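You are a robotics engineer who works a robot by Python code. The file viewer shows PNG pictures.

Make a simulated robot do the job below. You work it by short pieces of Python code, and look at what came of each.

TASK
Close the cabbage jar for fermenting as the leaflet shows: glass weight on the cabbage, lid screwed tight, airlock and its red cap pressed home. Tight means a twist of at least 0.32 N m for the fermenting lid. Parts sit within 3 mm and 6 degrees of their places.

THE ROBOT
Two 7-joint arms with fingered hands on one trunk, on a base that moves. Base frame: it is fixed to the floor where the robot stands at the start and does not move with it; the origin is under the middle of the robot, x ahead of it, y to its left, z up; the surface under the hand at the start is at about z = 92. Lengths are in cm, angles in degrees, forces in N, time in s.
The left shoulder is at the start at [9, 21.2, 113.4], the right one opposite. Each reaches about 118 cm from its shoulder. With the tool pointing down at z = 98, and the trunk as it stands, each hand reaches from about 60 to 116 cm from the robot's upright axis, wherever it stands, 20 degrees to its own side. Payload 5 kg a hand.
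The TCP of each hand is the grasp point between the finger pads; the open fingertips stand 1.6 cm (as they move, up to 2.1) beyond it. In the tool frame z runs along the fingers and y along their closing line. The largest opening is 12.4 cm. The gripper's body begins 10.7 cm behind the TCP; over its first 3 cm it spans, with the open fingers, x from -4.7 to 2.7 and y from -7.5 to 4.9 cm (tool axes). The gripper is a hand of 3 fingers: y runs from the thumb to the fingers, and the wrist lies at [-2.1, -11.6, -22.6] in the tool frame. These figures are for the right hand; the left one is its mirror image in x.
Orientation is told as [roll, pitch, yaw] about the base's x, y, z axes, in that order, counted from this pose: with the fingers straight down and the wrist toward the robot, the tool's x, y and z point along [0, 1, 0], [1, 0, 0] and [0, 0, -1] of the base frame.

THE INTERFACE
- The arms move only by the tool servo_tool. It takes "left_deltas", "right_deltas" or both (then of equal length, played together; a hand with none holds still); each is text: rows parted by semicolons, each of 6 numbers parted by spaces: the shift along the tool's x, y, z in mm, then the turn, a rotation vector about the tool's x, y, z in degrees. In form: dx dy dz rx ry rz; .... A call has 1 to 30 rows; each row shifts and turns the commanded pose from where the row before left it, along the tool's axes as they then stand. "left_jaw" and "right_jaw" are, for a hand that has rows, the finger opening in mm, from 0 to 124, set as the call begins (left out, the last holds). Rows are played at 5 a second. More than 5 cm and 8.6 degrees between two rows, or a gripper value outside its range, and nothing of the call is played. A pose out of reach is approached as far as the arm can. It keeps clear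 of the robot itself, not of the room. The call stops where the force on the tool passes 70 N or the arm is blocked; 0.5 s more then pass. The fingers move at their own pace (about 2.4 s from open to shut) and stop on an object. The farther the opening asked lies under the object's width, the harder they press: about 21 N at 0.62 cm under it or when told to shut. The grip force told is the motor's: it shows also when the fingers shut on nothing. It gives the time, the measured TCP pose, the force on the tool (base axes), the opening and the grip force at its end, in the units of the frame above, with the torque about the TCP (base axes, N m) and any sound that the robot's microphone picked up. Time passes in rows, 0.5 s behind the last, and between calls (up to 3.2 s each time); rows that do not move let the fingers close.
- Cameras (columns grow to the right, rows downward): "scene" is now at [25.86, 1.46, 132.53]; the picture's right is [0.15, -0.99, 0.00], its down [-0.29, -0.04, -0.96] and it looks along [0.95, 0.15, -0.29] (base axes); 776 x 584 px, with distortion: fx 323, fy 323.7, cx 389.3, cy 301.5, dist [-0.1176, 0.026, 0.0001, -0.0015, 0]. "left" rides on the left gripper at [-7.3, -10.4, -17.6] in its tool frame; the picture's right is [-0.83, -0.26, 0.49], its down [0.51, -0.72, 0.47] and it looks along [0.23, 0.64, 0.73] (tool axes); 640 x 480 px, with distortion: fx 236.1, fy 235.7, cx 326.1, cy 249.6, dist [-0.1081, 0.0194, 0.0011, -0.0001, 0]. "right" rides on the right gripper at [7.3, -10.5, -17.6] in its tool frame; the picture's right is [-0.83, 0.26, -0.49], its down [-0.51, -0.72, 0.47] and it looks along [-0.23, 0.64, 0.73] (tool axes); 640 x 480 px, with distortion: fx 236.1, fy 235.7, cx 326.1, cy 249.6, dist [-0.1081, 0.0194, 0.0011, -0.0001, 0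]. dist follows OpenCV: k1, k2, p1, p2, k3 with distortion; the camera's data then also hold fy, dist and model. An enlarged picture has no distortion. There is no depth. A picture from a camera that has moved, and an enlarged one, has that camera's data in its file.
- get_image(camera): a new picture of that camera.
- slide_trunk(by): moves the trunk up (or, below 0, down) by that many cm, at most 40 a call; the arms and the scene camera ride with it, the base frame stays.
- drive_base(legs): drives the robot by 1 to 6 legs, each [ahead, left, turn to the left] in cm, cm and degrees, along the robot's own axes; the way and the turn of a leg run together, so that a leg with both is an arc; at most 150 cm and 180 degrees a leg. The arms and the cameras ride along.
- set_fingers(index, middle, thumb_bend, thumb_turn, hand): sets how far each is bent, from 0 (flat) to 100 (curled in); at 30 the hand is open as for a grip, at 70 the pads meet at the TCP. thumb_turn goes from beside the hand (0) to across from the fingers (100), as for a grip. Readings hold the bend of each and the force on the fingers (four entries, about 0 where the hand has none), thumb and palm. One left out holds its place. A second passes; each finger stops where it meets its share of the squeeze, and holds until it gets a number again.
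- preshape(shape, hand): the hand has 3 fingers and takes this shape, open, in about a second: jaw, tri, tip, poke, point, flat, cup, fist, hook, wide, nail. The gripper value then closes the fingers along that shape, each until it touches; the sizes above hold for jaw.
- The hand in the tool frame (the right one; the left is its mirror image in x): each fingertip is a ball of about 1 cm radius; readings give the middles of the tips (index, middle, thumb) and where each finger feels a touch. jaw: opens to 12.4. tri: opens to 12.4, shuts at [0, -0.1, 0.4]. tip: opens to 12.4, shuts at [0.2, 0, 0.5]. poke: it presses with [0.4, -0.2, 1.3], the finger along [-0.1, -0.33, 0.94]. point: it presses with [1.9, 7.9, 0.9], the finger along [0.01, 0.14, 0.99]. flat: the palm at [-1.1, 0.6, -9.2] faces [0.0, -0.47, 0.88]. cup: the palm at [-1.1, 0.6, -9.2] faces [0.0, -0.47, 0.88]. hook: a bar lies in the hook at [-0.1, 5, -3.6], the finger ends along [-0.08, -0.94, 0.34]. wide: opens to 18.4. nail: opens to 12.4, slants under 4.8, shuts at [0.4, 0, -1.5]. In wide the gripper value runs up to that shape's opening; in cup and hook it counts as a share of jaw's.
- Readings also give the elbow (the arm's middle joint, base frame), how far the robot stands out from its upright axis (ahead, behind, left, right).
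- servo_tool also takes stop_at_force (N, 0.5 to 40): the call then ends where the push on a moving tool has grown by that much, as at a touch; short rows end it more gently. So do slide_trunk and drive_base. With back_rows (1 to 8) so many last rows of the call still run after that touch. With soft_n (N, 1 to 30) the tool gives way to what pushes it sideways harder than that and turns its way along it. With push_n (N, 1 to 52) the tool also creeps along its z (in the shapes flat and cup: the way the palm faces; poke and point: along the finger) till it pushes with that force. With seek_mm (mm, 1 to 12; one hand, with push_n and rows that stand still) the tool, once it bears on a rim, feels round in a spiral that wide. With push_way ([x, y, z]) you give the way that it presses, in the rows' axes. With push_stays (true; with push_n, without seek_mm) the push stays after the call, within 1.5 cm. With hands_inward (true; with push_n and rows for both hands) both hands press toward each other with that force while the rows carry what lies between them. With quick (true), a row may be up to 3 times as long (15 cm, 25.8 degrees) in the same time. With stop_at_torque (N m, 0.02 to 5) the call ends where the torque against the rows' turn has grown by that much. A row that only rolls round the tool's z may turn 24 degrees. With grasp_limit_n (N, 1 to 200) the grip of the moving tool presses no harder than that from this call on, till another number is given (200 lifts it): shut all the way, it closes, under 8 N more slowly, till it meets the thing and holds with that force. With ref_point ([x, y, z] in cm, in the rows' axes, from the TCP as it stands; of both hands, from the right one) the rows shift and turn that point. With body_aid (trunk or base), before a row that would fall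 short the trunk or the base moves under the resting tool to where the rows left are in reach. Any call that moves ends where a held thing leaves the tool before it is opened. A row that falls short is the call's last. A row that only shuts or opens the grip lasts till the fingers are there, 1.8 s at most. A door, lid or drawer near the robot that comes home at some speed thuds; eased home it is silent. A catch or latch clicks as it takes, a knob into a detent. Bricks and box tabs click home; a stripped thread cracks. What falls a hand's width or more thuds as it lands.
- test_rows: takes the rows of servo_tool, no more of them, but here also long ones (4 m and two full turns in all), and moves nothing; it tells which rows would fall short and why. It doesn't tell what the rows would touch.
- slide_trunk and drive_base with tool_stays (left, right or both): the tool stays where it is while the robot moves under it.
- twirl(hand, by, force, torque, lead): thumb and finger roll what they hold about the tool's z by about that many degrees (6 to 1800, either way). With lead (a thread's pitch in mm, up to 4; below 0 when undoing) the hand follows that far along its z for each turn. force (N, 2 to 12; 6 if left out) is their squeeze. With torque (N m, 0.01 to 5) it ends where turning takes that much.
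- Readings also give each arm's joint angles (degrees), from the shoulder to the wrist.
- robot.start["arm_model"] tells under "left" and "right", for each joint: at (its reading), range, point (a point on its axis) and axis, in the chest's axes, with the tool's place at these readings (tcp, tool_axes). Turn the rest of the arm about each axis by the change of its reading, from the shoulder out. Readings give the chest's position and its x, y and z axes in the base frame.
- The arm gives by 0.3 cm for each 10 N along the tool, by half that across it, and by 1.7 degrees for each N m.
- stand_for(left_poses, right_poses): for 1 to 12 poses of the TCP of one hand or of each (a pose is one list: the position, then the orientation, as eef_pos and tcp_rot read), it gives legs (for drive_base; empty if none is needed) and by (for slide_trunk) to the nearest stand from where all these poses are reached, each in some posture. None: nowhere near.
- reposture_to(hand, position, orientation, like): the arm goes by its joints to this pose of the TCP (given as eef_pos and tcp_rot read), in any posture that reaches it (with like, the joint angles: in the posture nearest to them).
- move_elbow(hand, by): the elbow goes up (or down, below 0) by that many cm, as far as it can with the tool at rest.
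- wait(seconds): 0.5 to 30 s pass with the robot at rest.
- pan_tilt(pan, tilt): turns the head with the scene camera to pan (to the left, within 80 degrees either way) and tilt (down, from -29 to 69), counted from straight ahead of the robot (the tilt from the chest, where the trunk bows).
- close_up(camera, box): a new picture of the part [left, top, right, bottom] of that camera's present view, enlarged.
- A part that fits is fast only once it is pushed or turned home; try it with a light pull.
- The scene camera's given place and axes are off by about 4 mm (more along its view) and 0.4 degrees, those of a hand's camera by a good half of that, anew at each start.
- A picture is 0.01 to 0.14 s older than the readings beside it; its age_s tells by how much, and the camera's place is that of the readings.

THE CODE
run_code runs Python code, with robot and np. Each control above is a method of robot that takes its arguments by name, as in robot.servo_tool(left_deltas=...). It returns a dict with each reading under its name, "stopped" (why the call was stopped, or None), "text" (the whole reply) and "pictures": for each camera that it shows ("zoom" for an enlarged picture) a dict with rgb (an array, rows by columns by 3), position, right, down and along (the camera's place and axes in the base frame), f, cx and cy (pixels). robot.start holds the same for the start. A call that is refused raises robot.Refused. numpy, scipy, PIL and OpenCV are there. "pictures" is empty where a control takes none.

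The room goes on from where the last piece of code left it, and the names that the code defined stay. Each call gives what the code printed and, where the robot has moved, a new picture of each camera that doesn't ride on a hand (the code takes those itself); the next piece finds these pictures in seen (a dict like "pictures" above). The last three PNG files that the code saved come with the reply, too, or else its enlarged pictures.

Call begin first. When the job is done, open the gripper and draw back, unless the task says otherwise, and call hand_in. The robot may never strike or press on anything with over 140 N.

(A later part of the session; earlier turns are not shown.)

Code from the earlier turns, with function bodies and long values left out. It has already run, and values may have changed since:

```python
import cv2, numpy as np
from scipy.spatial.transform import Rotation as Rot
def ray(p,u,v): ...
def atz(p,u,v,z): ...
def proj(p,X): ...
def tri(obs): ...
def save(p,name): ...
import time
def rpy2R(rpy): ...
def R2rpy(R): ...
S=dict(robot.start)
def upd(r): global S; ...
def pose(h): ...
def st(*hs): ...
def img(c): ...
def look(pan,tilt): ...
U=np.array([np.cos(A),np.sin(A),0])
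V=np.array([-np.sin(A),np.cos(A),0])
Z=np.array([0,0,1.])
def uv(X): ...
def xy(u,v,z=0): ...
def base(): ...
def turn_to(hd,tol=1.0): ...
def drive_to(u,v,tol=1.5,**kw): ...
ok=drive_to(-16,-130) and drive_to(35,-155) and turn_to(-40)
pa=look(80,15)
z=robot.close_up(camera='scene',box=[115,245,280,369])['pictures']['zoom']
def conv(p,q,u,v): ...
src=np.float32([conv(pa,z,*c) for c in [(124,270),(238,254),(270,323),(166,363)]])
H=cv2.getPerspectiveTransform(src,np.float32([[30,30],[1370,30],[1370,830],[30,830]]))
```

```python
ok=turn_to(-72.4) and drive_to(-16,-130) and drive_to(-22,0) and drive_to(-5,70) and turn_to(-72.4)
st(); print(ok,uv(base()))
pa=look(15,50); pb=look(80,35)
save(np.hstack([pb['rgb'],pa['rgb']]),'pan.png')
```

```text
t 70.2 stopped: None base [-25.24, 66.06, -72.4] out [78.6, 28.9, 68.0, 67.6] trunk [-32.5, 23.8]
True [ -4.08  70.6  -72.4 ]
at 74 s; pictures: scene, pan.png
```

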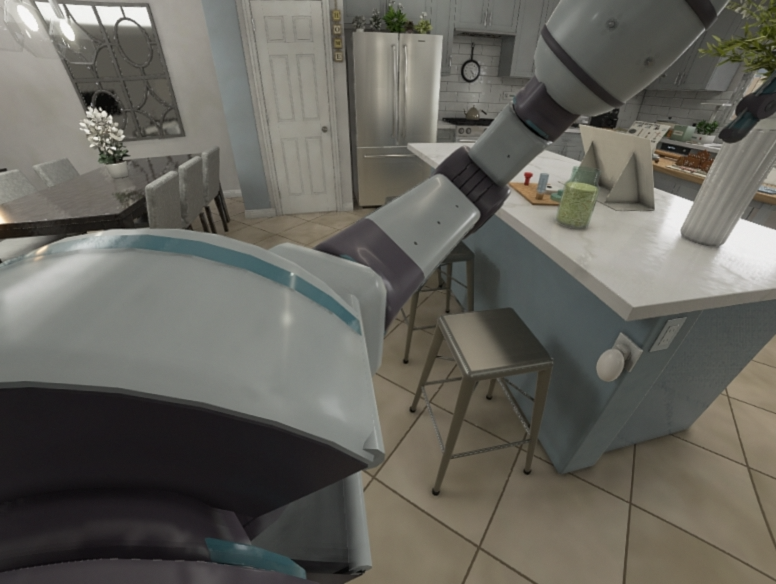

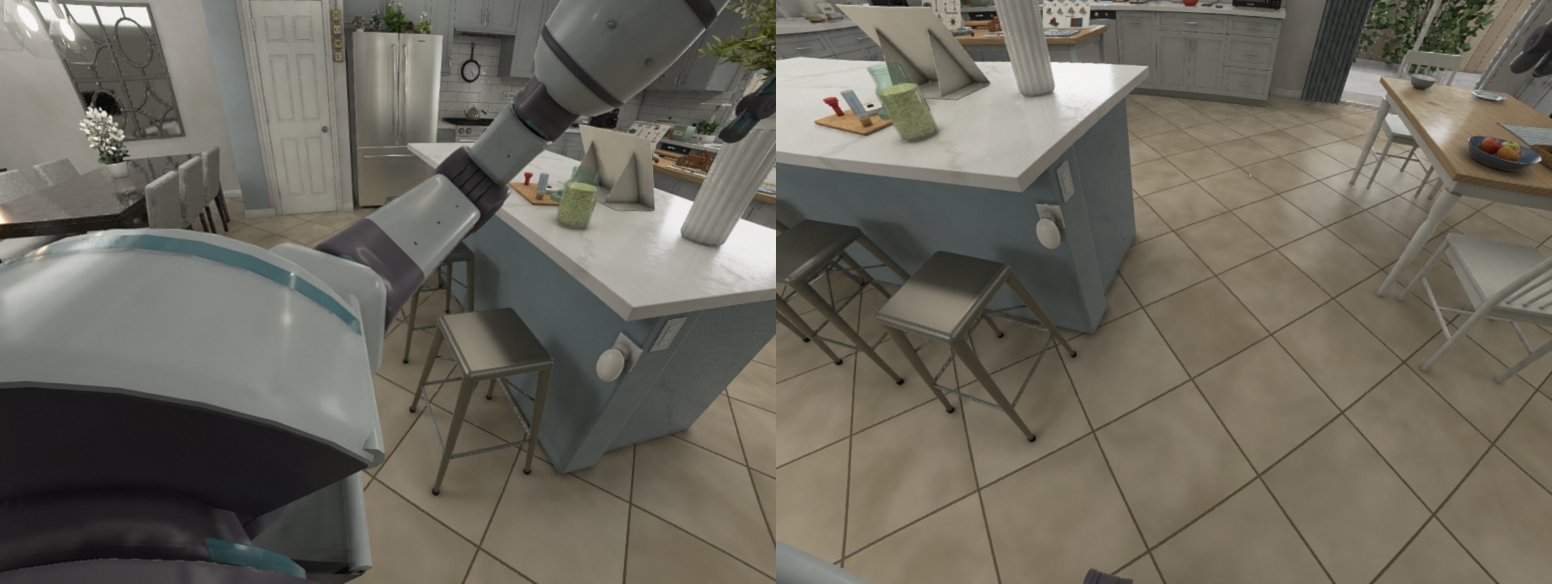

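```python
for uvp in [(1032-776,440),(950-776,411),(1074-776,355),(900-776,383),(838-776,361)]:
    print(uv(atz(pa,*uvp,0)))
for uvp in [(436,493),(413,411),(406,362)]:
    print(uv(atz(pb,*uvp,0)))
ok=drive_to(112,73) and turn_to(-72.4)
st(); print(ok,uv(base()))
pb=look(0,69); pa=look(0,25)
save(pb,'down.png')
```

```text
[57.38 24.67  0.  ]
[97.34 24.68  0.  ]
[ 57.39 -15.21   0.  ]
[129.3   21.03   0.  ]
[170.58  21.48   0.  ]
[56.45 24.54  0.  ]
[95.81 24.51  0.  ]
[128.16  20.81   0.  ]
t 85.0 stopped: None base [85.15, 102.09, -72.3] out [78.6, 28.9, 67.9, 67.8] trunk [-32.5, 23.8]
True [112.03  71.56 -72.3 ]
at 88 s; pictures: scene, down.png
```

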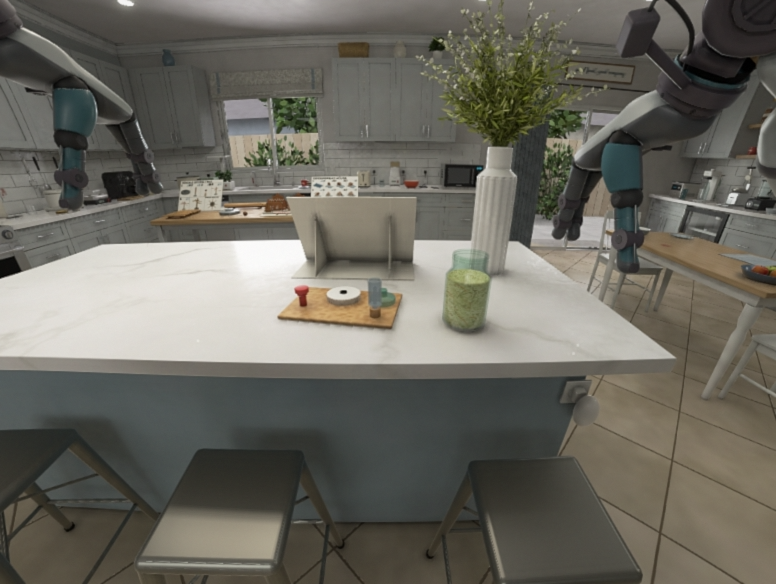

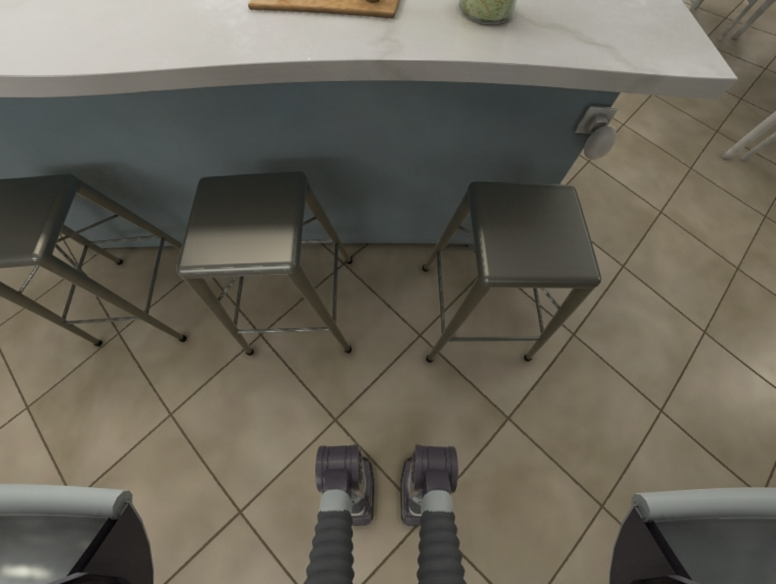

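```python
for z in (30,45,60): print('knee',z,uv(atz(pb,337,446,z)))
print('stool seat',uv(atz(pb,482,283,62)),uv(atz(pb,293,268,62)), 'feet',uv(atz(pb,430,359,0)),uv(atz(pb,348,350,0)))
def zoom(cam,X,w=None,k=6):
    p=img(cam); H,W=p['rgb'].shape[:2]
    c=proj(p,X)[0]; bw=W/k; bh=H/k
    l=min(max(c[0]-bw/2,0),W-bw); t=min(max(c[1]-bh/2,0),H-bh)
    return robot.close_up(camera=cam,box=[float(l),float(t),float(l+bw),float(t+bh)])['pictures']['zoom']
zj=zoom('scene',xy(93,-26,101)); zb=zoom('scene',xy(127,-32,96))
print(pa['position'])
```

```text
knee 30 [126.8   54.84  30.  ]
knee 45 [124.54  53.98  45.  ]
knee 60 [122.27  53.12  60.  ]
stool seat [92.28 20.37 62.  ] [133.76  16.75  62.  ] feet [96.5  24.56  0.  ] [128.73  20.97   0.  ]
[ 93.32  77.56 131.19]
at 88 s; pictures: 065_zoom.png, 067_zoom.png
```

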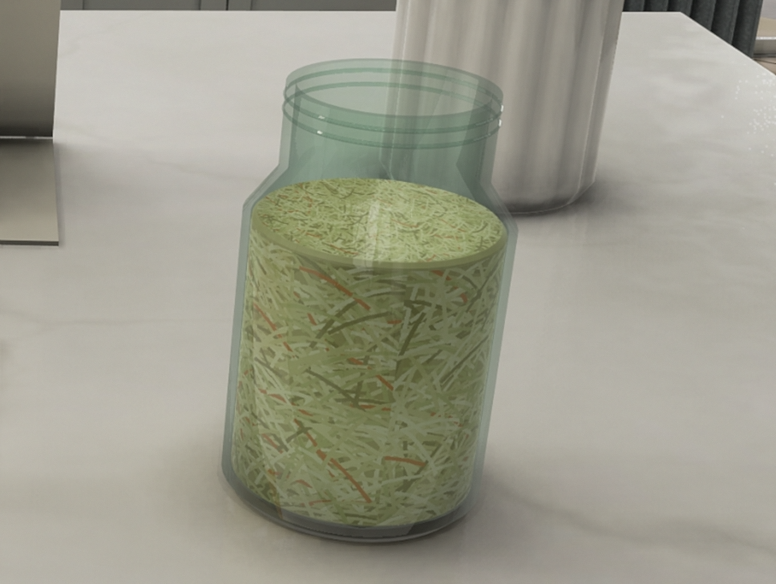

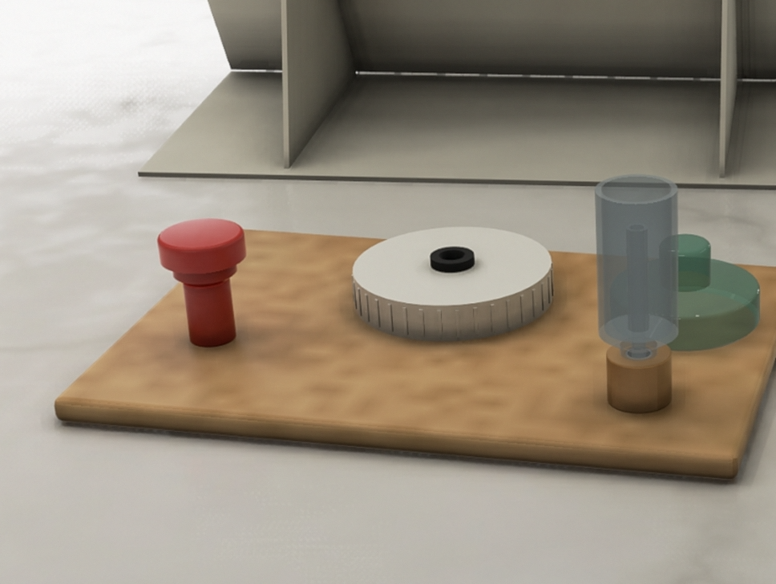

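```python
AM=robot.start['arm_model']
def chest():
    return np.array(S['chest position'],float), np.array(S['chest axes'],float).T
def rotm(a,t):
    K=np.array([[0,-a[2],a[1]],[a[2],0,-a[0]],[-a[1],a[0],0]]); return np.eye(3)+np.sin(t)*K+(1-np.cos(t))*K@K
_AX={h:[np.array(a)/np.linalg.norm(a) for a in AM[h]['axis']] for h in ('left','right')}
_PT={h:np.array(AM[h]['point'],float) for h in ('left','right')}
def fk(h,q,ch=None,full=False):
    m=AM[h]; cp,cR=ch if ch is not None else chest()
    R=cR.copy(); t=cp.copy(); pts=[];axs=[]
    for i in range(7):
        a=_AX[h][i]; p=_PT[h][i]
        pts.append(R@p+t); axs.append(R@a)
        Ri=rotm(a,np.radians(q[i]-m['at'][i])); t=t+R@(p-Ri@p); R=R@Ri
    P=R@np.array(m['tcp'])+t; RR=R@np.array(m['tool_axes']).T
    return (P,RR,np.array(pts),np.array(axs)) if full else (P,RR)
def ik(h,P,R,q0,ch=None,iters=80,margin=3):
    lo,hi=np.array(AM[h]['range']).T; lo=lo+margin; hi=hi-margin
    q=np.clip(np.array(q0,float),lo,hi)
    for it in range(iters):
        p,r,pts,axs=fk(h,q,ch,True)
        e=np.r_[P-p,30*Rot.from_matrix(R@r.T).as_rotvec()]
        if np.linalg.norm(e)<0.03: return q,True
        J=np.vstack([np.cross(axs,p-pts).T,30*axs.T])
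        act=np.ones(7,bool)
        for k in range(3):
            Ja=J*act; dq=np.degrees(Ja.T@np.linalg.solve(Ja@Ja.T+4*np.eye(6),e))
            bad=((q<=lo+1e-6)&(dq<0))|((q>=hi-1e-6)&(dq>0))
            if not bad.any(): break
            act&=~bad
        dq*=min(1,15/np.abs(dq).max()); q=np.clip(q+dq,lo,hi)
    return q,False
for h in ('left','right'):
    P,R,pts,axs=fk(h,S[h+'_joint angles'],full=True); print(P,S[h+'_eef_pos'],R2rpy(R),S[h+'_tcp_rot'],pts[3],S[h+'_elbow'])
print(S['chest position'],S['chest axes'])
for n,c,z in [('cap base',(211,338),93.2),('lid top',(452,266),95),('holder base',(639,398),93.2),('weight',(686,318),93.2)]:
    print(n,uv(atz(zb,*c,z)))
print('jar',uv(atz(zj,350,490,92)))
```

```text
[141.93  47.71 127.75] [141.96, 47.66, 127.6] [ -0.02   0.01 -72.36] [0.0, -0.1, -72.4] [153.05  82.33 114.54] [153.32, 82.35, 114.38]
[ 80.05  33.14 121.61] [80.06, 33.03, 121.57] [  0.03  -0.   -72.54] [0.0, 0.0, -72.6] [ 42.06  47.02 114.22] [41.92, 47.05, 114.58]
[87.79, 95.25, 114.59] [[0.2499, -0.7926, -0.5561], [0.9537, 0.3007, 0.0], [0.1672, -0.5303, 0.8311]]
cap base [135.74 -33.1   93.2 ]
lid top [125.09 -37.22  95.  ]
holder base [115.87 -27.11  93.2 ]
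weight [113.97 -35.22  93.2 ]
jar [ 93.41 -25.49  92.  ]
at 88 s; pictures: none, as the robot has not moved
```

```python
HD=-72.4
def Rdown(yaw,pitch=0,roll=0):
    # orientation relative to island-facing heading
    return rpy2R([roll,pitch,HD+yaw])
def rel(a,l,z):
    b=base(); t=np.radians(b[2]); return np.array([b[0]+a*np.cos(t)-l*np.sin(t),b[1]+a*np.sin(t)+l*np.cos(t),z])
def yawrange(h,P,q0,ch=None,y0=0):
    q,ok=ik(h,P,Rdown(y0),q0,ch,iters=150)
    if not ok: return None
    out=[]
    for s in (1,-1):
        qq=q.copy(); y=y0
        while abs(y-y0)<300:
            q2,ok=ik(h,P,Rdown(y+s*10),qq,ch,iters=40)
            if not ok: break
            qq=q2;y+=s*10
        out.append(y)
    return out,np.round(q)
t0=time.time()
for z in (96,112):
  for a in (75,85,95):
    for l in (0,20):
        print(z,a,l,yawrange('left',rel(a,l,z),S['left_joint angles']))
print(time.time()-t0)
```

```text
96 75 0 ([120, -220], array([ 103.,   27.,  -58.,  111.,   42., -103.,   64.]))
96 75 20 ([120, -210], array([ 95.,  47., -46., 116.,  49., -96.,  51.]))
96 85 0 ([130, -170], array([105.,  23., -58.,  95.,  41., -96.,  55.]))
96 85 20 ([140, -190], array([ 99.,  40., -48., 100.,  47., -91.,  43.]))
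96 95 0 ([100, -100], array([109.,  17., -58.,  76.,  40., -87.,  46.]))
96 95 20 ([120, -100], array([104.,  32., -50.,  81.,  45., -84.,  34.]))
112 75 0 ([130, -180], array([ 118.,   24.,  -55.,  106.,   54., -110.,   63.]))
112 75 20 ([130, -180], array([ 110.,   43.,  -44.,  111.,   59., -107.,   48.]))
112 85 0 ([110, -140], array([ 118.,   20.,  -55.,   89.,   49., -103.,   52.]))
112 85 20 ([120, -140], array([ 113.,   37.,  -47.,   95.,   54., -101.,   40.]))
112 95 0 ([80, -90], array([121.,  14., -55.,  70.,  46., -94.,  42.]))
112 95 20 ([100, -90], array([117.,  29., -49.,  75.,  50., -93.,  31.]))
1.9643423557281494
at 88 s; pictures: none, as the robot has not moved
```

```python
def rows_from(P0,R0_,wps):
    rows=[];P,R=P0,R0_
    for P1,R1 in wps:
        rows.append(np.r_[10*R.T@(P1-P),Rot.from_matrix(R.T@R1).as_rotvec(degrees=True)]);P,R=P1,R1
    return rows
def interp(P0,Ra,P1,Rb,step=2.5,rstep=6,n=None):
    rv=Rot.from_matrix(Ra.T@Rb).as_rotvec()
    if n is None: n=max(1,int(np.ceil(max(np.linalg.norm(P1-P0)/step,np.degrees(np.linalg.norm(rv))/rstep))))
    return [(P0+(P1-P0)*k/n,Ra@Rot.from_rotvec(rv*k/n).as_matrix()) for k in range(1,n+1)]
def txt(rows): return '; '.join(' '.join('%.3f'%x for x in r) for r in rows)
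def servo(h,rows,jaw=None,**kw):
    a={h+'_deltas':txt(rows)}
    if jaw is not None: a[h+'_jaw']=float(jaw)
    r=upd(robot.servo_tool(**a,**kw))
    return r
def extra(r):
    keys=[k for k in r if k not in('text','pictures','stopped')]
    return [l for l in r['text'].split('\n') if l.split(':')[0] not in keys]
def move(h,P=None,R=None,step=2.5,rstep=6,jaw=None,hold=0,check=False,**kw):
    P0,Ra=pose(h); P=P0 if P is None else np.array(P,float); R=Ra if R is None else R
    rows=rows_from(P0,Ra,interp(P0,Ra,P,R,step,rstep))+[np.zeros(6)]*hold
    if check:
        r=robot.test_rows(**{h+'_deltas':txt(rows[:30])}); print('test:',r['text'][:400]); return r
    for i in range(0,len(rows),30):
        r=servo(h,rows[i:i+30],jaw=jaw,**kw)
        if r['stopped']: print('STOPPED',r['stopped']); break
    P1,R1=pose(h)
    print(h,'at uv',uv(P1),'err',uv(P1-P),'roterr %.1f'%np.degrees(Rot.from_matrix(R1@R.T).magnitude()),'F',uv(S[h+'_wrist_force']),extra(r))
    return r
ok=drive_to(106,57,tol=1.0) and turn_to(-72.4)
st('left','right'); print(uv(base()))
r=move('left',xy(128,-22,118),Rdown(0),check=True)
r=move('left',xy(128,-22,118),Rdown(0))
st('left')
p=img('left'); save(p,'l.png')
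```

```text
t 90.5 stopped: None base [84.34, 86.13, -72.7] out [78.5, 29.0, 68.0, 67.7] trunk [-32.5, 23.8]
  left pos [140.56, 31.78, 127.6] rot [0.0, -0.1, -72.4] F [0.1, -0.1, 0.1] T [-0.03, -0.01, 0.0] w 12.38 g 0.1
    q [120.1, 53.2, -33.0, 102.1, 70.1, -115.2, 32.6] elb [151.48, 65.95, 114.55] ff [0.0, 0.0, 0.1, 0.0, 0.0, 0.0]
  right pos [78.76, 17.34, 121.48] rot [0.0, 0.0, -72.6] F [0.3, 0.1, 0.6] T [-0.05, 0.0, 0.0] w 12.36 g 0.0
    q [120.1, 53.3, -41.1, 117.7, -105.0, 112.5, -128.7] elb [40.52, 30.72, 113.84] ff [0.0, 0.0, 0.0, 0.0, 0.0, 0.0]
[106.44  56.6  -72.7 ]
test: every row is in reach
left fingertips at the last pose, as now bent (base frame): [[129.8, 10.6, 117.6], [132.2, 11.4, 117.5], [126.4, 24.5, 117.8]]
left at uv [127.63 -21.94 118.2 ] err [-0.37  0.06  0.2 ] roterr 0.1 F [-0.15 -0.79 -0.5 ] []
t 92.8 stopped: None base [84.34, 86.11, -72.7] out [88.3, 29.0, 62.3, 67.6] trunk [-32.5, 23.8]
  left pos [128.29, 17.68, 118.2] rot [0.1, 0.0, -72.3] F [0.1, -0.8, -0.5] T [0.02, 0.03, -0.02] w 12.38 g 0.0
    q [124.9, 44.9, -56.2, 100.6, 66.7, -100.5, 46.1] elb [148.14, 59.37, 115.92] ff [0.0, 0.1, 0.1, 0.1, 0.0, 0.1]
at 93 s; pictures: scene, l.png
```

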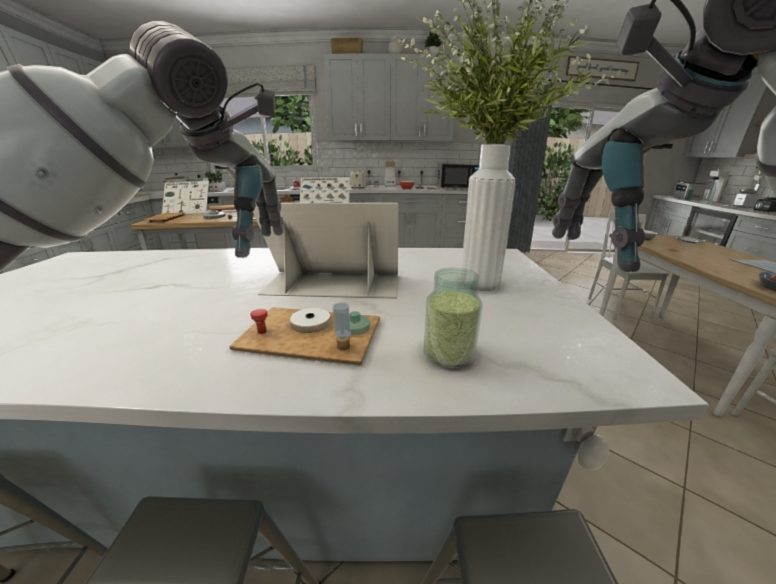

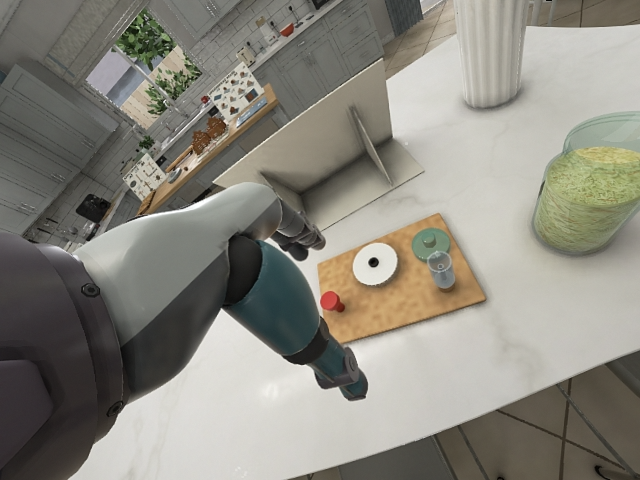

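```python
DATA=[]
def snap(cam,X,k=3,tag=''):
    p=zoom(cam,X,k=k); p=dict(p); p['cam']=cam; p['tag']=tag
    if cam!='scene': p['tcp']=pose(cam)
    DATA.append(p); return p
Bc=xy(125,-34,95); Jc=xy(93,-26,102)
snap('left',Bc,3,'board')
snap('scene',Bc,4.5,'board'); snap('scene',Jc,4.5,'jar')
for (u,v,z,yaw) in [(135,-25,112,-25),(122,-18,114,40),(118,-28,116,80)]:
    r=move('left',xy(u,v,z),Rdown(yaw),hold=2)
    snap('left',Bc,2.6,'board')
    st('left')
ims=[d['rgb'] for d in DATA if d['cam']=='left']
save(np.vstack([np.hstack(ims[:2]),np.hstack(ims[2:4])]),'m.png')
```

```text
left at uv [135.27 -24.94 111.97] err [ 0.27  0.06 -0.03] roterr 0.2 F [ 0.1  -0.66 -0.1 ] []
t 94.5 stopped: None base [84.34, 86.12, -72.7] out [91.6, 28.9, 66.4, 67.7] trunk [-32.5, 23.8]
  left pos [136.48, 17.13, 111.97] rot [-0.2, -0.1, -97.5] F [0.3, -0.6, -0.1] T [0.0, -0.01, -0.01] w 12.38 g 0.0
    q [115.7, 51.7, -51.8, 93.6, 78.1, -85.9, 12.1] elb [150.58, 64.48, 111.12] ff [0.0, 0.0, 0.0, 0.0, 0.1, 0.0]
left at uv [121.89 -18.24 113.71] err [-0.11 -0.24 -0.29] roterr 0.3 F [0.09 0.6  0.2 ] []
t 97.5 stopped: None base [84.34, 86.12, -72.7] out [82.5, 28.9, 56.8, 67.8] trunk [-32.5, 23.8]
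  left pos [121.7, 19.47, 113.71] rot [0.0, 0.1, -32.7] F [-0.1, 0.6, 0.2] T [0.0, -0.04, 0.0] w 12.38 g 0.0
    q [136.2, 38.9, -77.6, 105.8, 67.0, -115.3, 96.0] elb [144.47, 55.63, 122.99] ff [0.0, 0.0, 0.0, 0.1, 0.0, 0.0]
left at uv [118.08 -27.81 116.  ] err [0.08 0.19 0.  ] roterr 0.4 F [ 0.81  0.58 -0.4 ] []
t 99.6 stopped: None base [84.35, 86.12, -72.7] out [91.6, 29.0, 42.0, 67.7] trunk [-32.5, 23.8]
  left pos [120.96, 9.19, 116.0] rot [0.3, 0.1, 7.9] F [0.6, 0.8, -0.4] T [0.01, 0.02, -0.02] w 12.38 g 0.0
    q [153.0, 18.2, -106.7, 72.1, 88.1, -115.4, 123.2] elb [130.56, 48.17, 134.98] ff [0.0, 0.0, 0.1, 0.0, 0.0, 0.0]
at 100 s; pictures: scene, m.png
```

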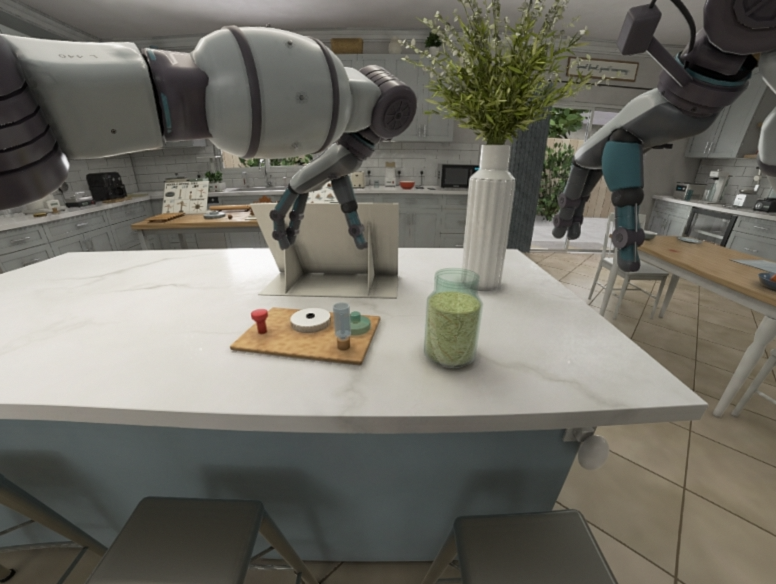

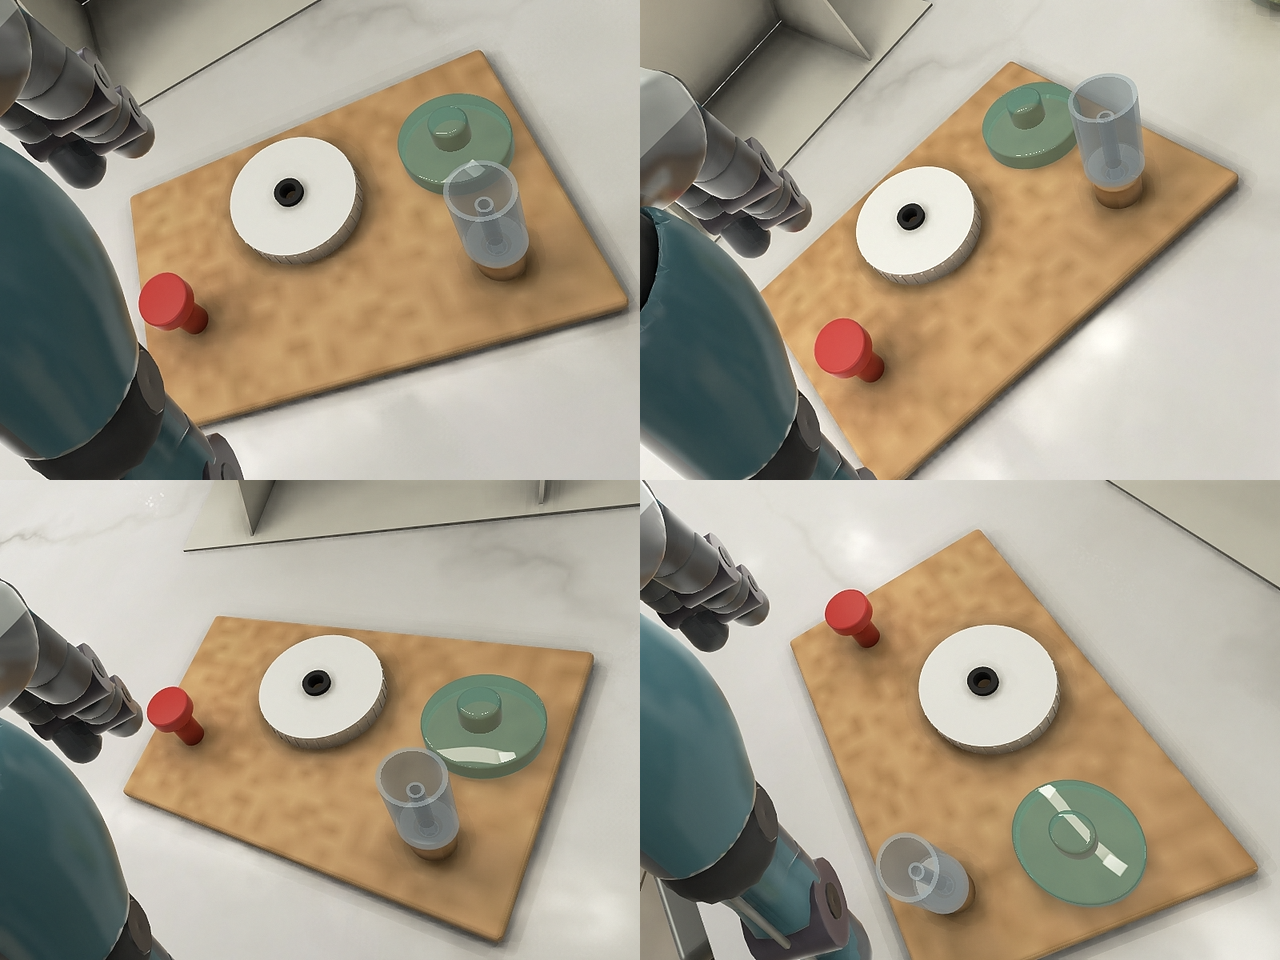

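```python
snap('left',Jc,2.2,'jar')
r=move('left',xy(110,-22,122),Rdown(20),hold=2)
snap('left',Jc,2.4,'jar'); snap('left',Bc,3,'board')
r=move('left',xy(112,-26,120),Rdown(-25),hold=2)
snap('left',Jc,2.4,'jar')
snap('right',Jc,2.6,'jar'); snap('right',Bc,4,'board')
ims=[d['rgb'] for d in DATA[-6:]]
save(np.vstack([np.hstack(ims[:3]),np.hstack(ims[3:6])]),'m.png')
for i,d in enumerate(DATA): print(i,d['cam'],d['tag'],d['position'],d['f'])
```

```text
left at uv [109.91 -21.9  121.96] err [-0.09  0.1  -0.04] roterr 0.4 F [ 0.92 -0.08 -0.8 ] []
left at uv [112.16 -26.15 120.05] err [ 0.16 -0.15  0.05] roterr 0.5 F [ 0.07 -0.44 -0.3 ] []
0 left board [118.33  25.37 135.64] 660.2
1 scene board [ 91.92  61.53 131.01] 1400.0
2 scene jar [ 91.92  61.53 131.01] 1407.6
3 left board [130.75  28.38 129.59] 565.0
4 left board [109.04  19.06 131.26] 560.3
5 left board [111.82   0.49 133.51] 555.1
6 left jar [111.82   0.49 133.51] 436.4
7 left jar [ 99.38  16.32 139.53] 470.2
8 left board [ 99.38  16.32 139.53] 671.4
9 left jar [108.92  20.46 137.46] 485.4
10 right jar [ 82.62  29.36 139.03] 551.1
11 right board [ 82.62  29.36 139.03] 735.9
at 105 s; pictures: scene, m.png
```

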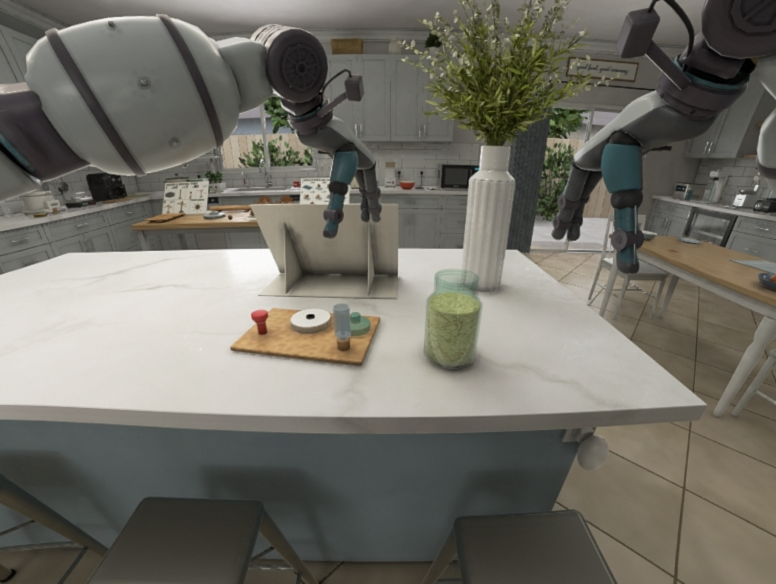

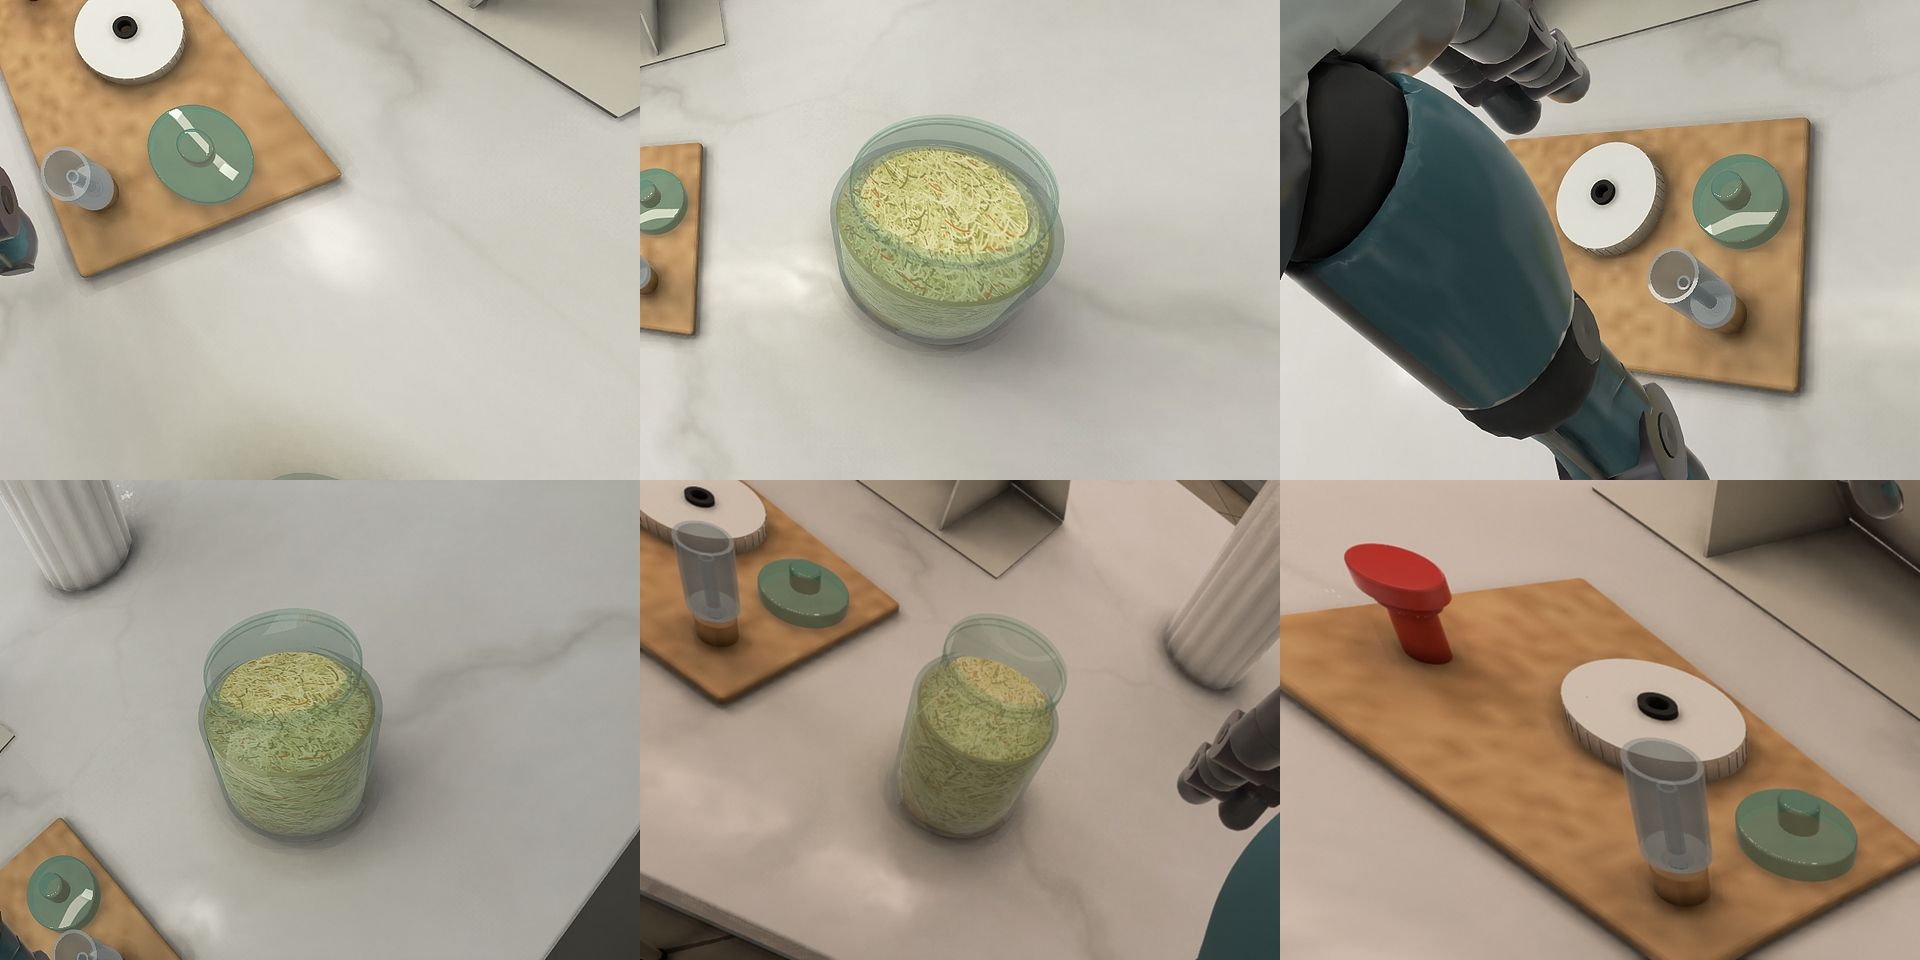

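```python
from scipy.optimize import least_squares
from scipy.ndimage import map_coordinates, gaussian_filter
CAL={'left':np.zeros(6),'right':np.zeros(6),'scene':np.zeros(6)}
def cal(p,c=None,ex=None):
    c=CAL[p['cam']] if c is None else c
    if ex is not None: c=c+ex
    Rc=np.array([p['right'],p['down'],p['along']]).T
    uu,ss,vv=np.linalg.svd(Rc); Rc=uu@vv
    R2=Rc@Rot.from_rotvec(c[3:],degrees=True).as_matrix()
    q=dict(p); q['position']=np.array(p['position'])+Rc@c[:3]; q['right'],q['down'],q['along']=R2.T
    return q
def pj(q,X):
    X=np.atleast_2d(X)-q['position']; z=X@q['along']
    return np.stack([q['f']*(X@q['right'])/z+q['cx'],q['f']*(X@q['down'])/z+q['cy']],1)
pts={'grom':{0:(288.5,190.5),3:(910-640,215),4:(316,681-480),5:(982.5-640,680-480),6:(124.5,26),8:(1602-1280,190.5),10:(699-640,495-480),11:(1657-1280,703-480)},
 'tube':{0:(484.5,204.5),3:(1104.5-640,116),4:(415.5,790-480),5:(916.5-640,871.5-480),6:(72.5,176.5),8:(1683-1280,283)},
 'captop':{0:(163,297),3:(839-640,344),4:(168.5,705-480),5:(846.5-640,608-480),11:(1396-1280,568-480)},
 'knob':{0:(447.5,122),3:(1023.5-640,100),4:(479.5,705-480),5:(1071-640,830-480),6:(195,146),8:(1727-1280,185),11:(1798-1280,803-480),10:(805-640,569-480)}}
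for n,o in pts.items():
    X,res=tri([(DATA[i],*c) for i,c in o.items()]); print(n,uv(X),res)
save(np.hstack([DATA[1]['rgb'],DATA[2]['rgb']]),'m.png')
```

```text
grom [124.78 -37.51  95.48] [0.17 0.11 0.26 0.26 0.27 0.22 0.41 0.43]
tube [115.47 -27.3  100.85] [0.05 0.09 0.1  0.09 0.1  0.17]
captop [135.32 -33.28  98.17] [0.16 0.06 0.3  0.23 0.52]
knob [113.69 -35.13  97.02] [0.13 0.1  0.34 0.25 0.26 0.2  0.35 0.35]
at 105 s; pictures: m.png
```

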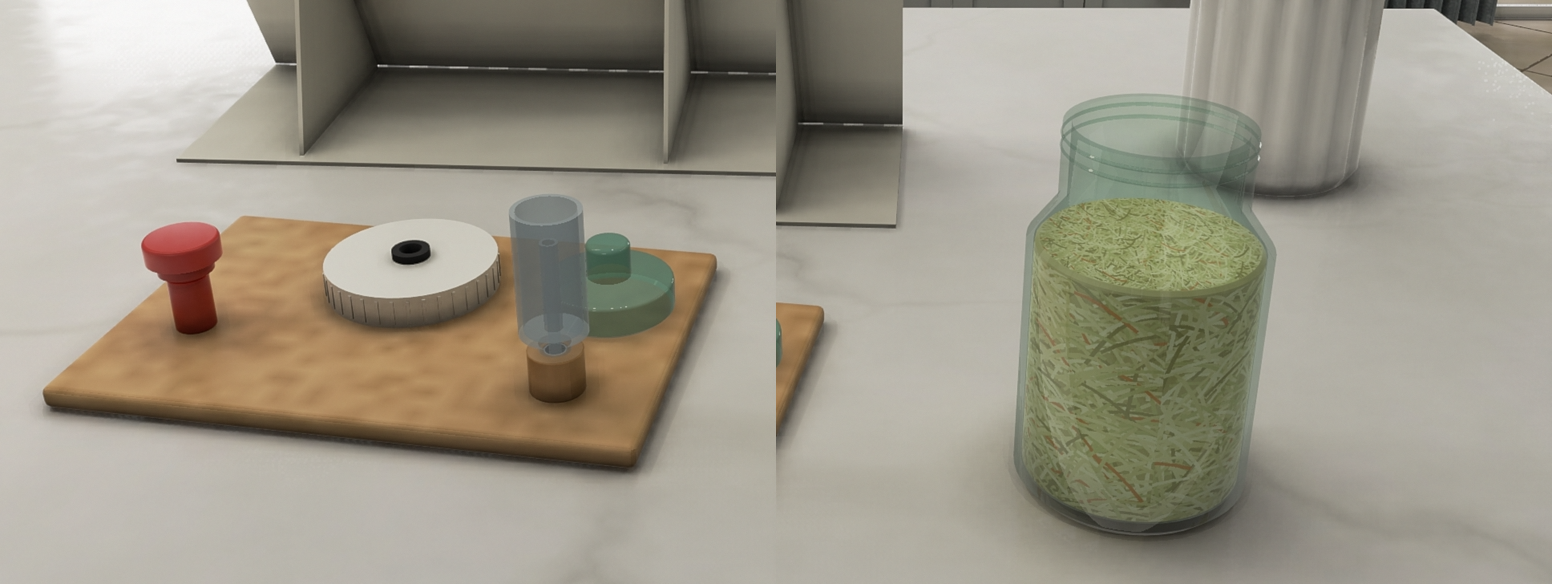

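```python
pts['grom'][1]=(411,248); pts['tube'][1]=(547.5,242.5); pts['captop'][1]=(181,237.5); pts['knob'][1]=(608,243)
pts['leafL']={1:(177.5,159),4:(184,70)}
pts['leafR']={2:(119,224),3:(292,3),6:(618,116),7:(85,43),10:(356,97)}
PRI={'left':np.array([.25,.25,.3,.25,.25,.25]),'right':np.array([.25,.25,.3,.25,.25,.25]),'scene':np.array([.4,.4,.7,.4,.4,.4])}
def ba_points(pts,sig=0.7):
    names=list(pts); idx=sorted({i for o in pts.values() for i in o})
    X0=np.array([tri([(cal(DATA[i]),*c) for i,c in pts[n].items()])[0] for n in names])
    cams=['left','right','scene']
    def unpack(x): return {c:x[6*k:6*k+6] for k,c in enumerate(cams)}, x[18:18+3*len(names)].reshape(-1,3), x[18+3*len(names):].reshape(-1,6)
    ns=np.array([.02,.02,.02,.05,.05,.05])
    def f(x):
        C,X,E=unpack(x); Q={i:cal(DATA[i],C[DATA[i]['cam']],E[k]) for k,i in enumerate(idx)}
        r=[(pj(Q[i],X[j])[0]-c)/sig for j,n in enumerate(names) for i,c in pts[n].items()]
        return np.concatenate(r+[C[c]/PRI[c] for c in cams]+[(E/ns).ravel()])
    x0=np.r_[np.concatenate([CAL[c] for c in cams]),X0.ravel(),np.zeros(6*len(idx))]
    s=least_squares(f,x0,loss='soft_l1'); C,X,E=unpack(s.x)
    cov=np.linalg.inv(s.jac.T@s.jac); sd=np.sqrt(np.diag(cov))
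    for k,c in enumerate(cams): print(c,C[c],'sd',sd[6*k:6*k+6])
    r=f(s.x); k=0
    for j,n in enumerate(names):
        m=len(pts[n]); print(n,uv(X[j]),sd[18+3*j:21+3*j],np.linalg.norm(r[k:k+2*m].reshape(-1,2),axis=1)*sig); k+=2*m
    print('per-image',np.abs(E).max(0))
    return C,dict(zip(names,X))
C,XP=ba_points(pts)
CAL.update(C)
```

```text
left [-0.11 -0.06 -0.08  0.1  -0.14  0.11] sd [0.14 0.14 0.19 0.14 0.15 0.16]
right [-0.07 -0.01  0.22 -0.25  0.12  0.21] sd [0.19 0.2  0.26 0.24 0.17 0.18]
scene [ 0.24  0.    0.1   0.03  0.05 -0.07] sd [0.23 0.28 0.29 0.21 0.18 0.2 ]
grom [124.82 -37.64  95.49] [0.05 0.05 0.28] [0.44 0.34 0.22 0.35 0.25 0.38 0.23 0.39 0.07]
tube [115.58 -27.29 101.16] [0.06 0.05 0.25] [0.13 1.27 0.43 0.35 0.41 1.21 0.32]
captop [135.39 -33.4   98.29] [0.07 0.06 0.28] [0.89 0.24 0.8  0.4  0.35 0.28]
knob [113.71 -35.23  97.02] [0.06 0.05 0.27] [0.65 0.12 2.3  1.9  0.23 0.42 0.2  0.4  0.36]
leafL [145.53 -57.25  92.2 ] [0.34 0.31 0.42] [0.2  0.39]
leafR [103.67 -54.95  92.27] [0.11 0.15 0.34] [0.12 0.2  0.13 0.12 0.12]
per-image [0.01 0.02 0.   0.13 0.08 0.02]
at 105 s; pictures: none, as the robot has not moved
```

```python
def circ(c,r,th,n=None):
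    if n is None: e1,e2=U,V
    else:
        n=np.array(n,float); n/=np.linalg.norm(n); e1=U-n*(U@n); e1/=np.linalg.norm(e1); e2=np.cross(n,e1)
    return np.array(c)+r*(np.cos(th)[:,None]*e1+np.sin(th)[:,None]*e2)
def edges(q,c,r,w,arc=None,n=None,N=90,sig=0.8,mask=None,pol=0):
    th=np.linspace(0,2*np.pi,N,endpoint=False)
    if arc is not None:   # degrees relative to the direction toward the camera
        d=q['position']-c; t0=np.arctan2(d@V,d@U); a=np.abs((np.degrees(th-t0)+180)%360-180)
        th=th[(a>=arc[0])&(a<=arc[1])]
    a=pj(q,circ(c,r,th,n)); b=pj(q,circ(c,r,th+1e-3,n)); t=b-a; t/=np.linalg.norm(t,axis=1)[:,None]; nn=np.c_[t[:,1],-t[:,0]]
    nn*=np.sign(((a-pj(q,c))*nn).sum(1))[:,None]
    im=gaussian_filter(q['rgb'].astype(float),(sig,sig,0)); H,W=im.shape[:2]
    s=np.arange(-w-1,w+1.01,0.25); out=[]
    for k in range(len(th)):
        if not(w+3<a[k,0]<W-w-3 and w+3<a[k,1]<H-w-3): continue
        if mask is not None and not mask(a[k]): continue
        P=a[k]+s[:,None,None]*nn[k]+np.array([-1.5,0,1.5])[None,:,None]*t[k]
        v=np.stack([map_coordinates(im[...,ch],[P[...,1],P[...,0]],order=1).mean(1) for ch in range(3)],1)
        dv=v[4:]-v[:-4]; g=np.linalg.norm(dv,axis=1) if pol==0 else np.maximum(pol*dv.sum(1),0)
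        j=np.argmax(g)
        if 1<j<len(g)-2 and g[j]>2.5:
            lo=max(0,j-3);hi=min(len(g),j+4); ww=np.maximum(g[lo:hi]-0.7*g[j],0); sj=(s[2:-2][lo:hi]*ww).sum()/ww.sum()
            out.append((th[k],*(a[k]+sj*nn[k]),*nn[k]))
    return np.array(out).reshape(-1,5)
def fitcirc(ps,c,r,ws=(6,3,2),arc=None,fixr=False,fixz=False,fixxy=False,tilt=False,pol=0,masks=None,quiet=False):
    qs=[cal(p) for p in ps]; x=np.r_[c,r,0,0]; free=np.array([not fixxy,not fixxy,not fixz,not fixr,tilt,tilt])
    nrm=lambda x: Z+x[4]*U+x[5]*V
    for w in ws:
        E=[edges(q,x[:3],x[3],w,arc,nrm(x),pol=pol,mask=None if masks is None else masks[k]) for k,q in enumerate(qs)]
        def f(y):
            xx=x.copy(); xx[free]=y
            return np.concatenate([((pj(q,circ(xx[:3],xx[3],e[:,0],nrm(xx)))-e[:,1:3])*e[:,3:5]).sum(1) for q,e in zip(qs,E) if len(e)])
        s=least_squares(f,x[free],loss='cauchy',f_scale=0.6); x[free]=s.x
    if not quiet: print('circle uv',uv(x[:3]),'r %.2f'%x[3],'tilt',np.degrees(x[4:]),'n',[len(e) for e in E],'med res %.2f'%np.median(np.abs(s.fun)))
    return (x[:3],x[3],nrm(x)) if tilt else (x[:3],x[3])
def overlay(p,cs,k=1,marks=()):
    q=cal(p); im=cv2.resize(q['rgb'],None,fx=k,fy=k,interpolation=cv2.INTER_CUBIC) if k!=1 else q['rgb'].copy()
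    cols=[(255,0,0),(0,0,255),(255,0,255),(255,140,0),(0,200,255),(0,160,0)]
    for j,cc in enumerate(cs):
        a=(pj(q,circ(cc[0],cc[1],np.linspace(0,2*np.pi,48,endpoint=False),cc[2] if len(cc)>2 else None))+0.5)*k-0.5
        for x,y in a:
            if abs(x)<5000 and abs(y)<5000: cv2.circle(im,(int(round(x*16)),int(round(y*16))),16,cols[j%6],-1,cv2.LINE_AA,4)
    for m in marks:
        x,y=(pj(q,m)[0]+0.5)*k-0.5; cv2.drawMarker(im,(int(round(x)),int(round(y))),(255,255,0),cv2.MARKER_CROSS,12,1)
    return im
def grid(ims,nc):
    H=max(i.shape[0] for i in ims);W=max(i.shape[1] for i in ims); nr=-(-len(ims)//nc)
    o=np.zeros((H*nr,W*nc,3),np.uint8)
    for k,i in enumerate(ims): o[H*(k//nc):H*(k//nc)+i.shape[0],W*(k%nc):W*(k%nc)+i.shape[1]]=i
    return o
B=[DATA[i] for i in (0,1,3,4,5,8)]
g=XP['grom']
lidtop=fitcirc(B,g-0.3*Z,4.45,pol=-1)
gromtop=fitcirc(B,g,0.98,ws=(3,2),arc=(100,180))
k=XP['knob']
wtop=fitcirc(B,k-2*Z,3.7,arc=(90,180))
t=XP['tube']
atop=fitcirc(B,t+2*Z,1.7,arc=(90,180))
Jv=[DATA[i] for i in (2,7,9,10)]
print(uv(tri([(cal(DATA[2]),385,126),(cal(DATA[7]),314,187),(cal(DATA[9]),283,184),(cal(DATA[10]),366,182)])[0]))
save(grid([overlay(p,[lidtop,gromtop,wtop,atop]) for p in B],3),'m.png')
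```

```text
circle uv [124.87 -37.63  95.04] r 4.70 tilt [0. 0.] n [90, 90, 90, 90, 90, 90] med res 0.52
circle uv [124.86 -37.63  95.48] r 1.07 tilt [0. 0.] n [40, 40, 40, 40, 40, 40] med res 0.54
circle uv [113.76 -35.24  94.93] r 3.49 tilt [0. 0.] n [45, 27, 43, 45, 43, 45] med res 0.44
circle uv [115.47 -27.26 102.83] r 1.59 tilt [0. 0.] n [36, 42, 41, 26, 41, 39] med res 0.55
[ 93.1  -25.72 110.05]
at 105 s; pictures: none, as the robot has not moved
```

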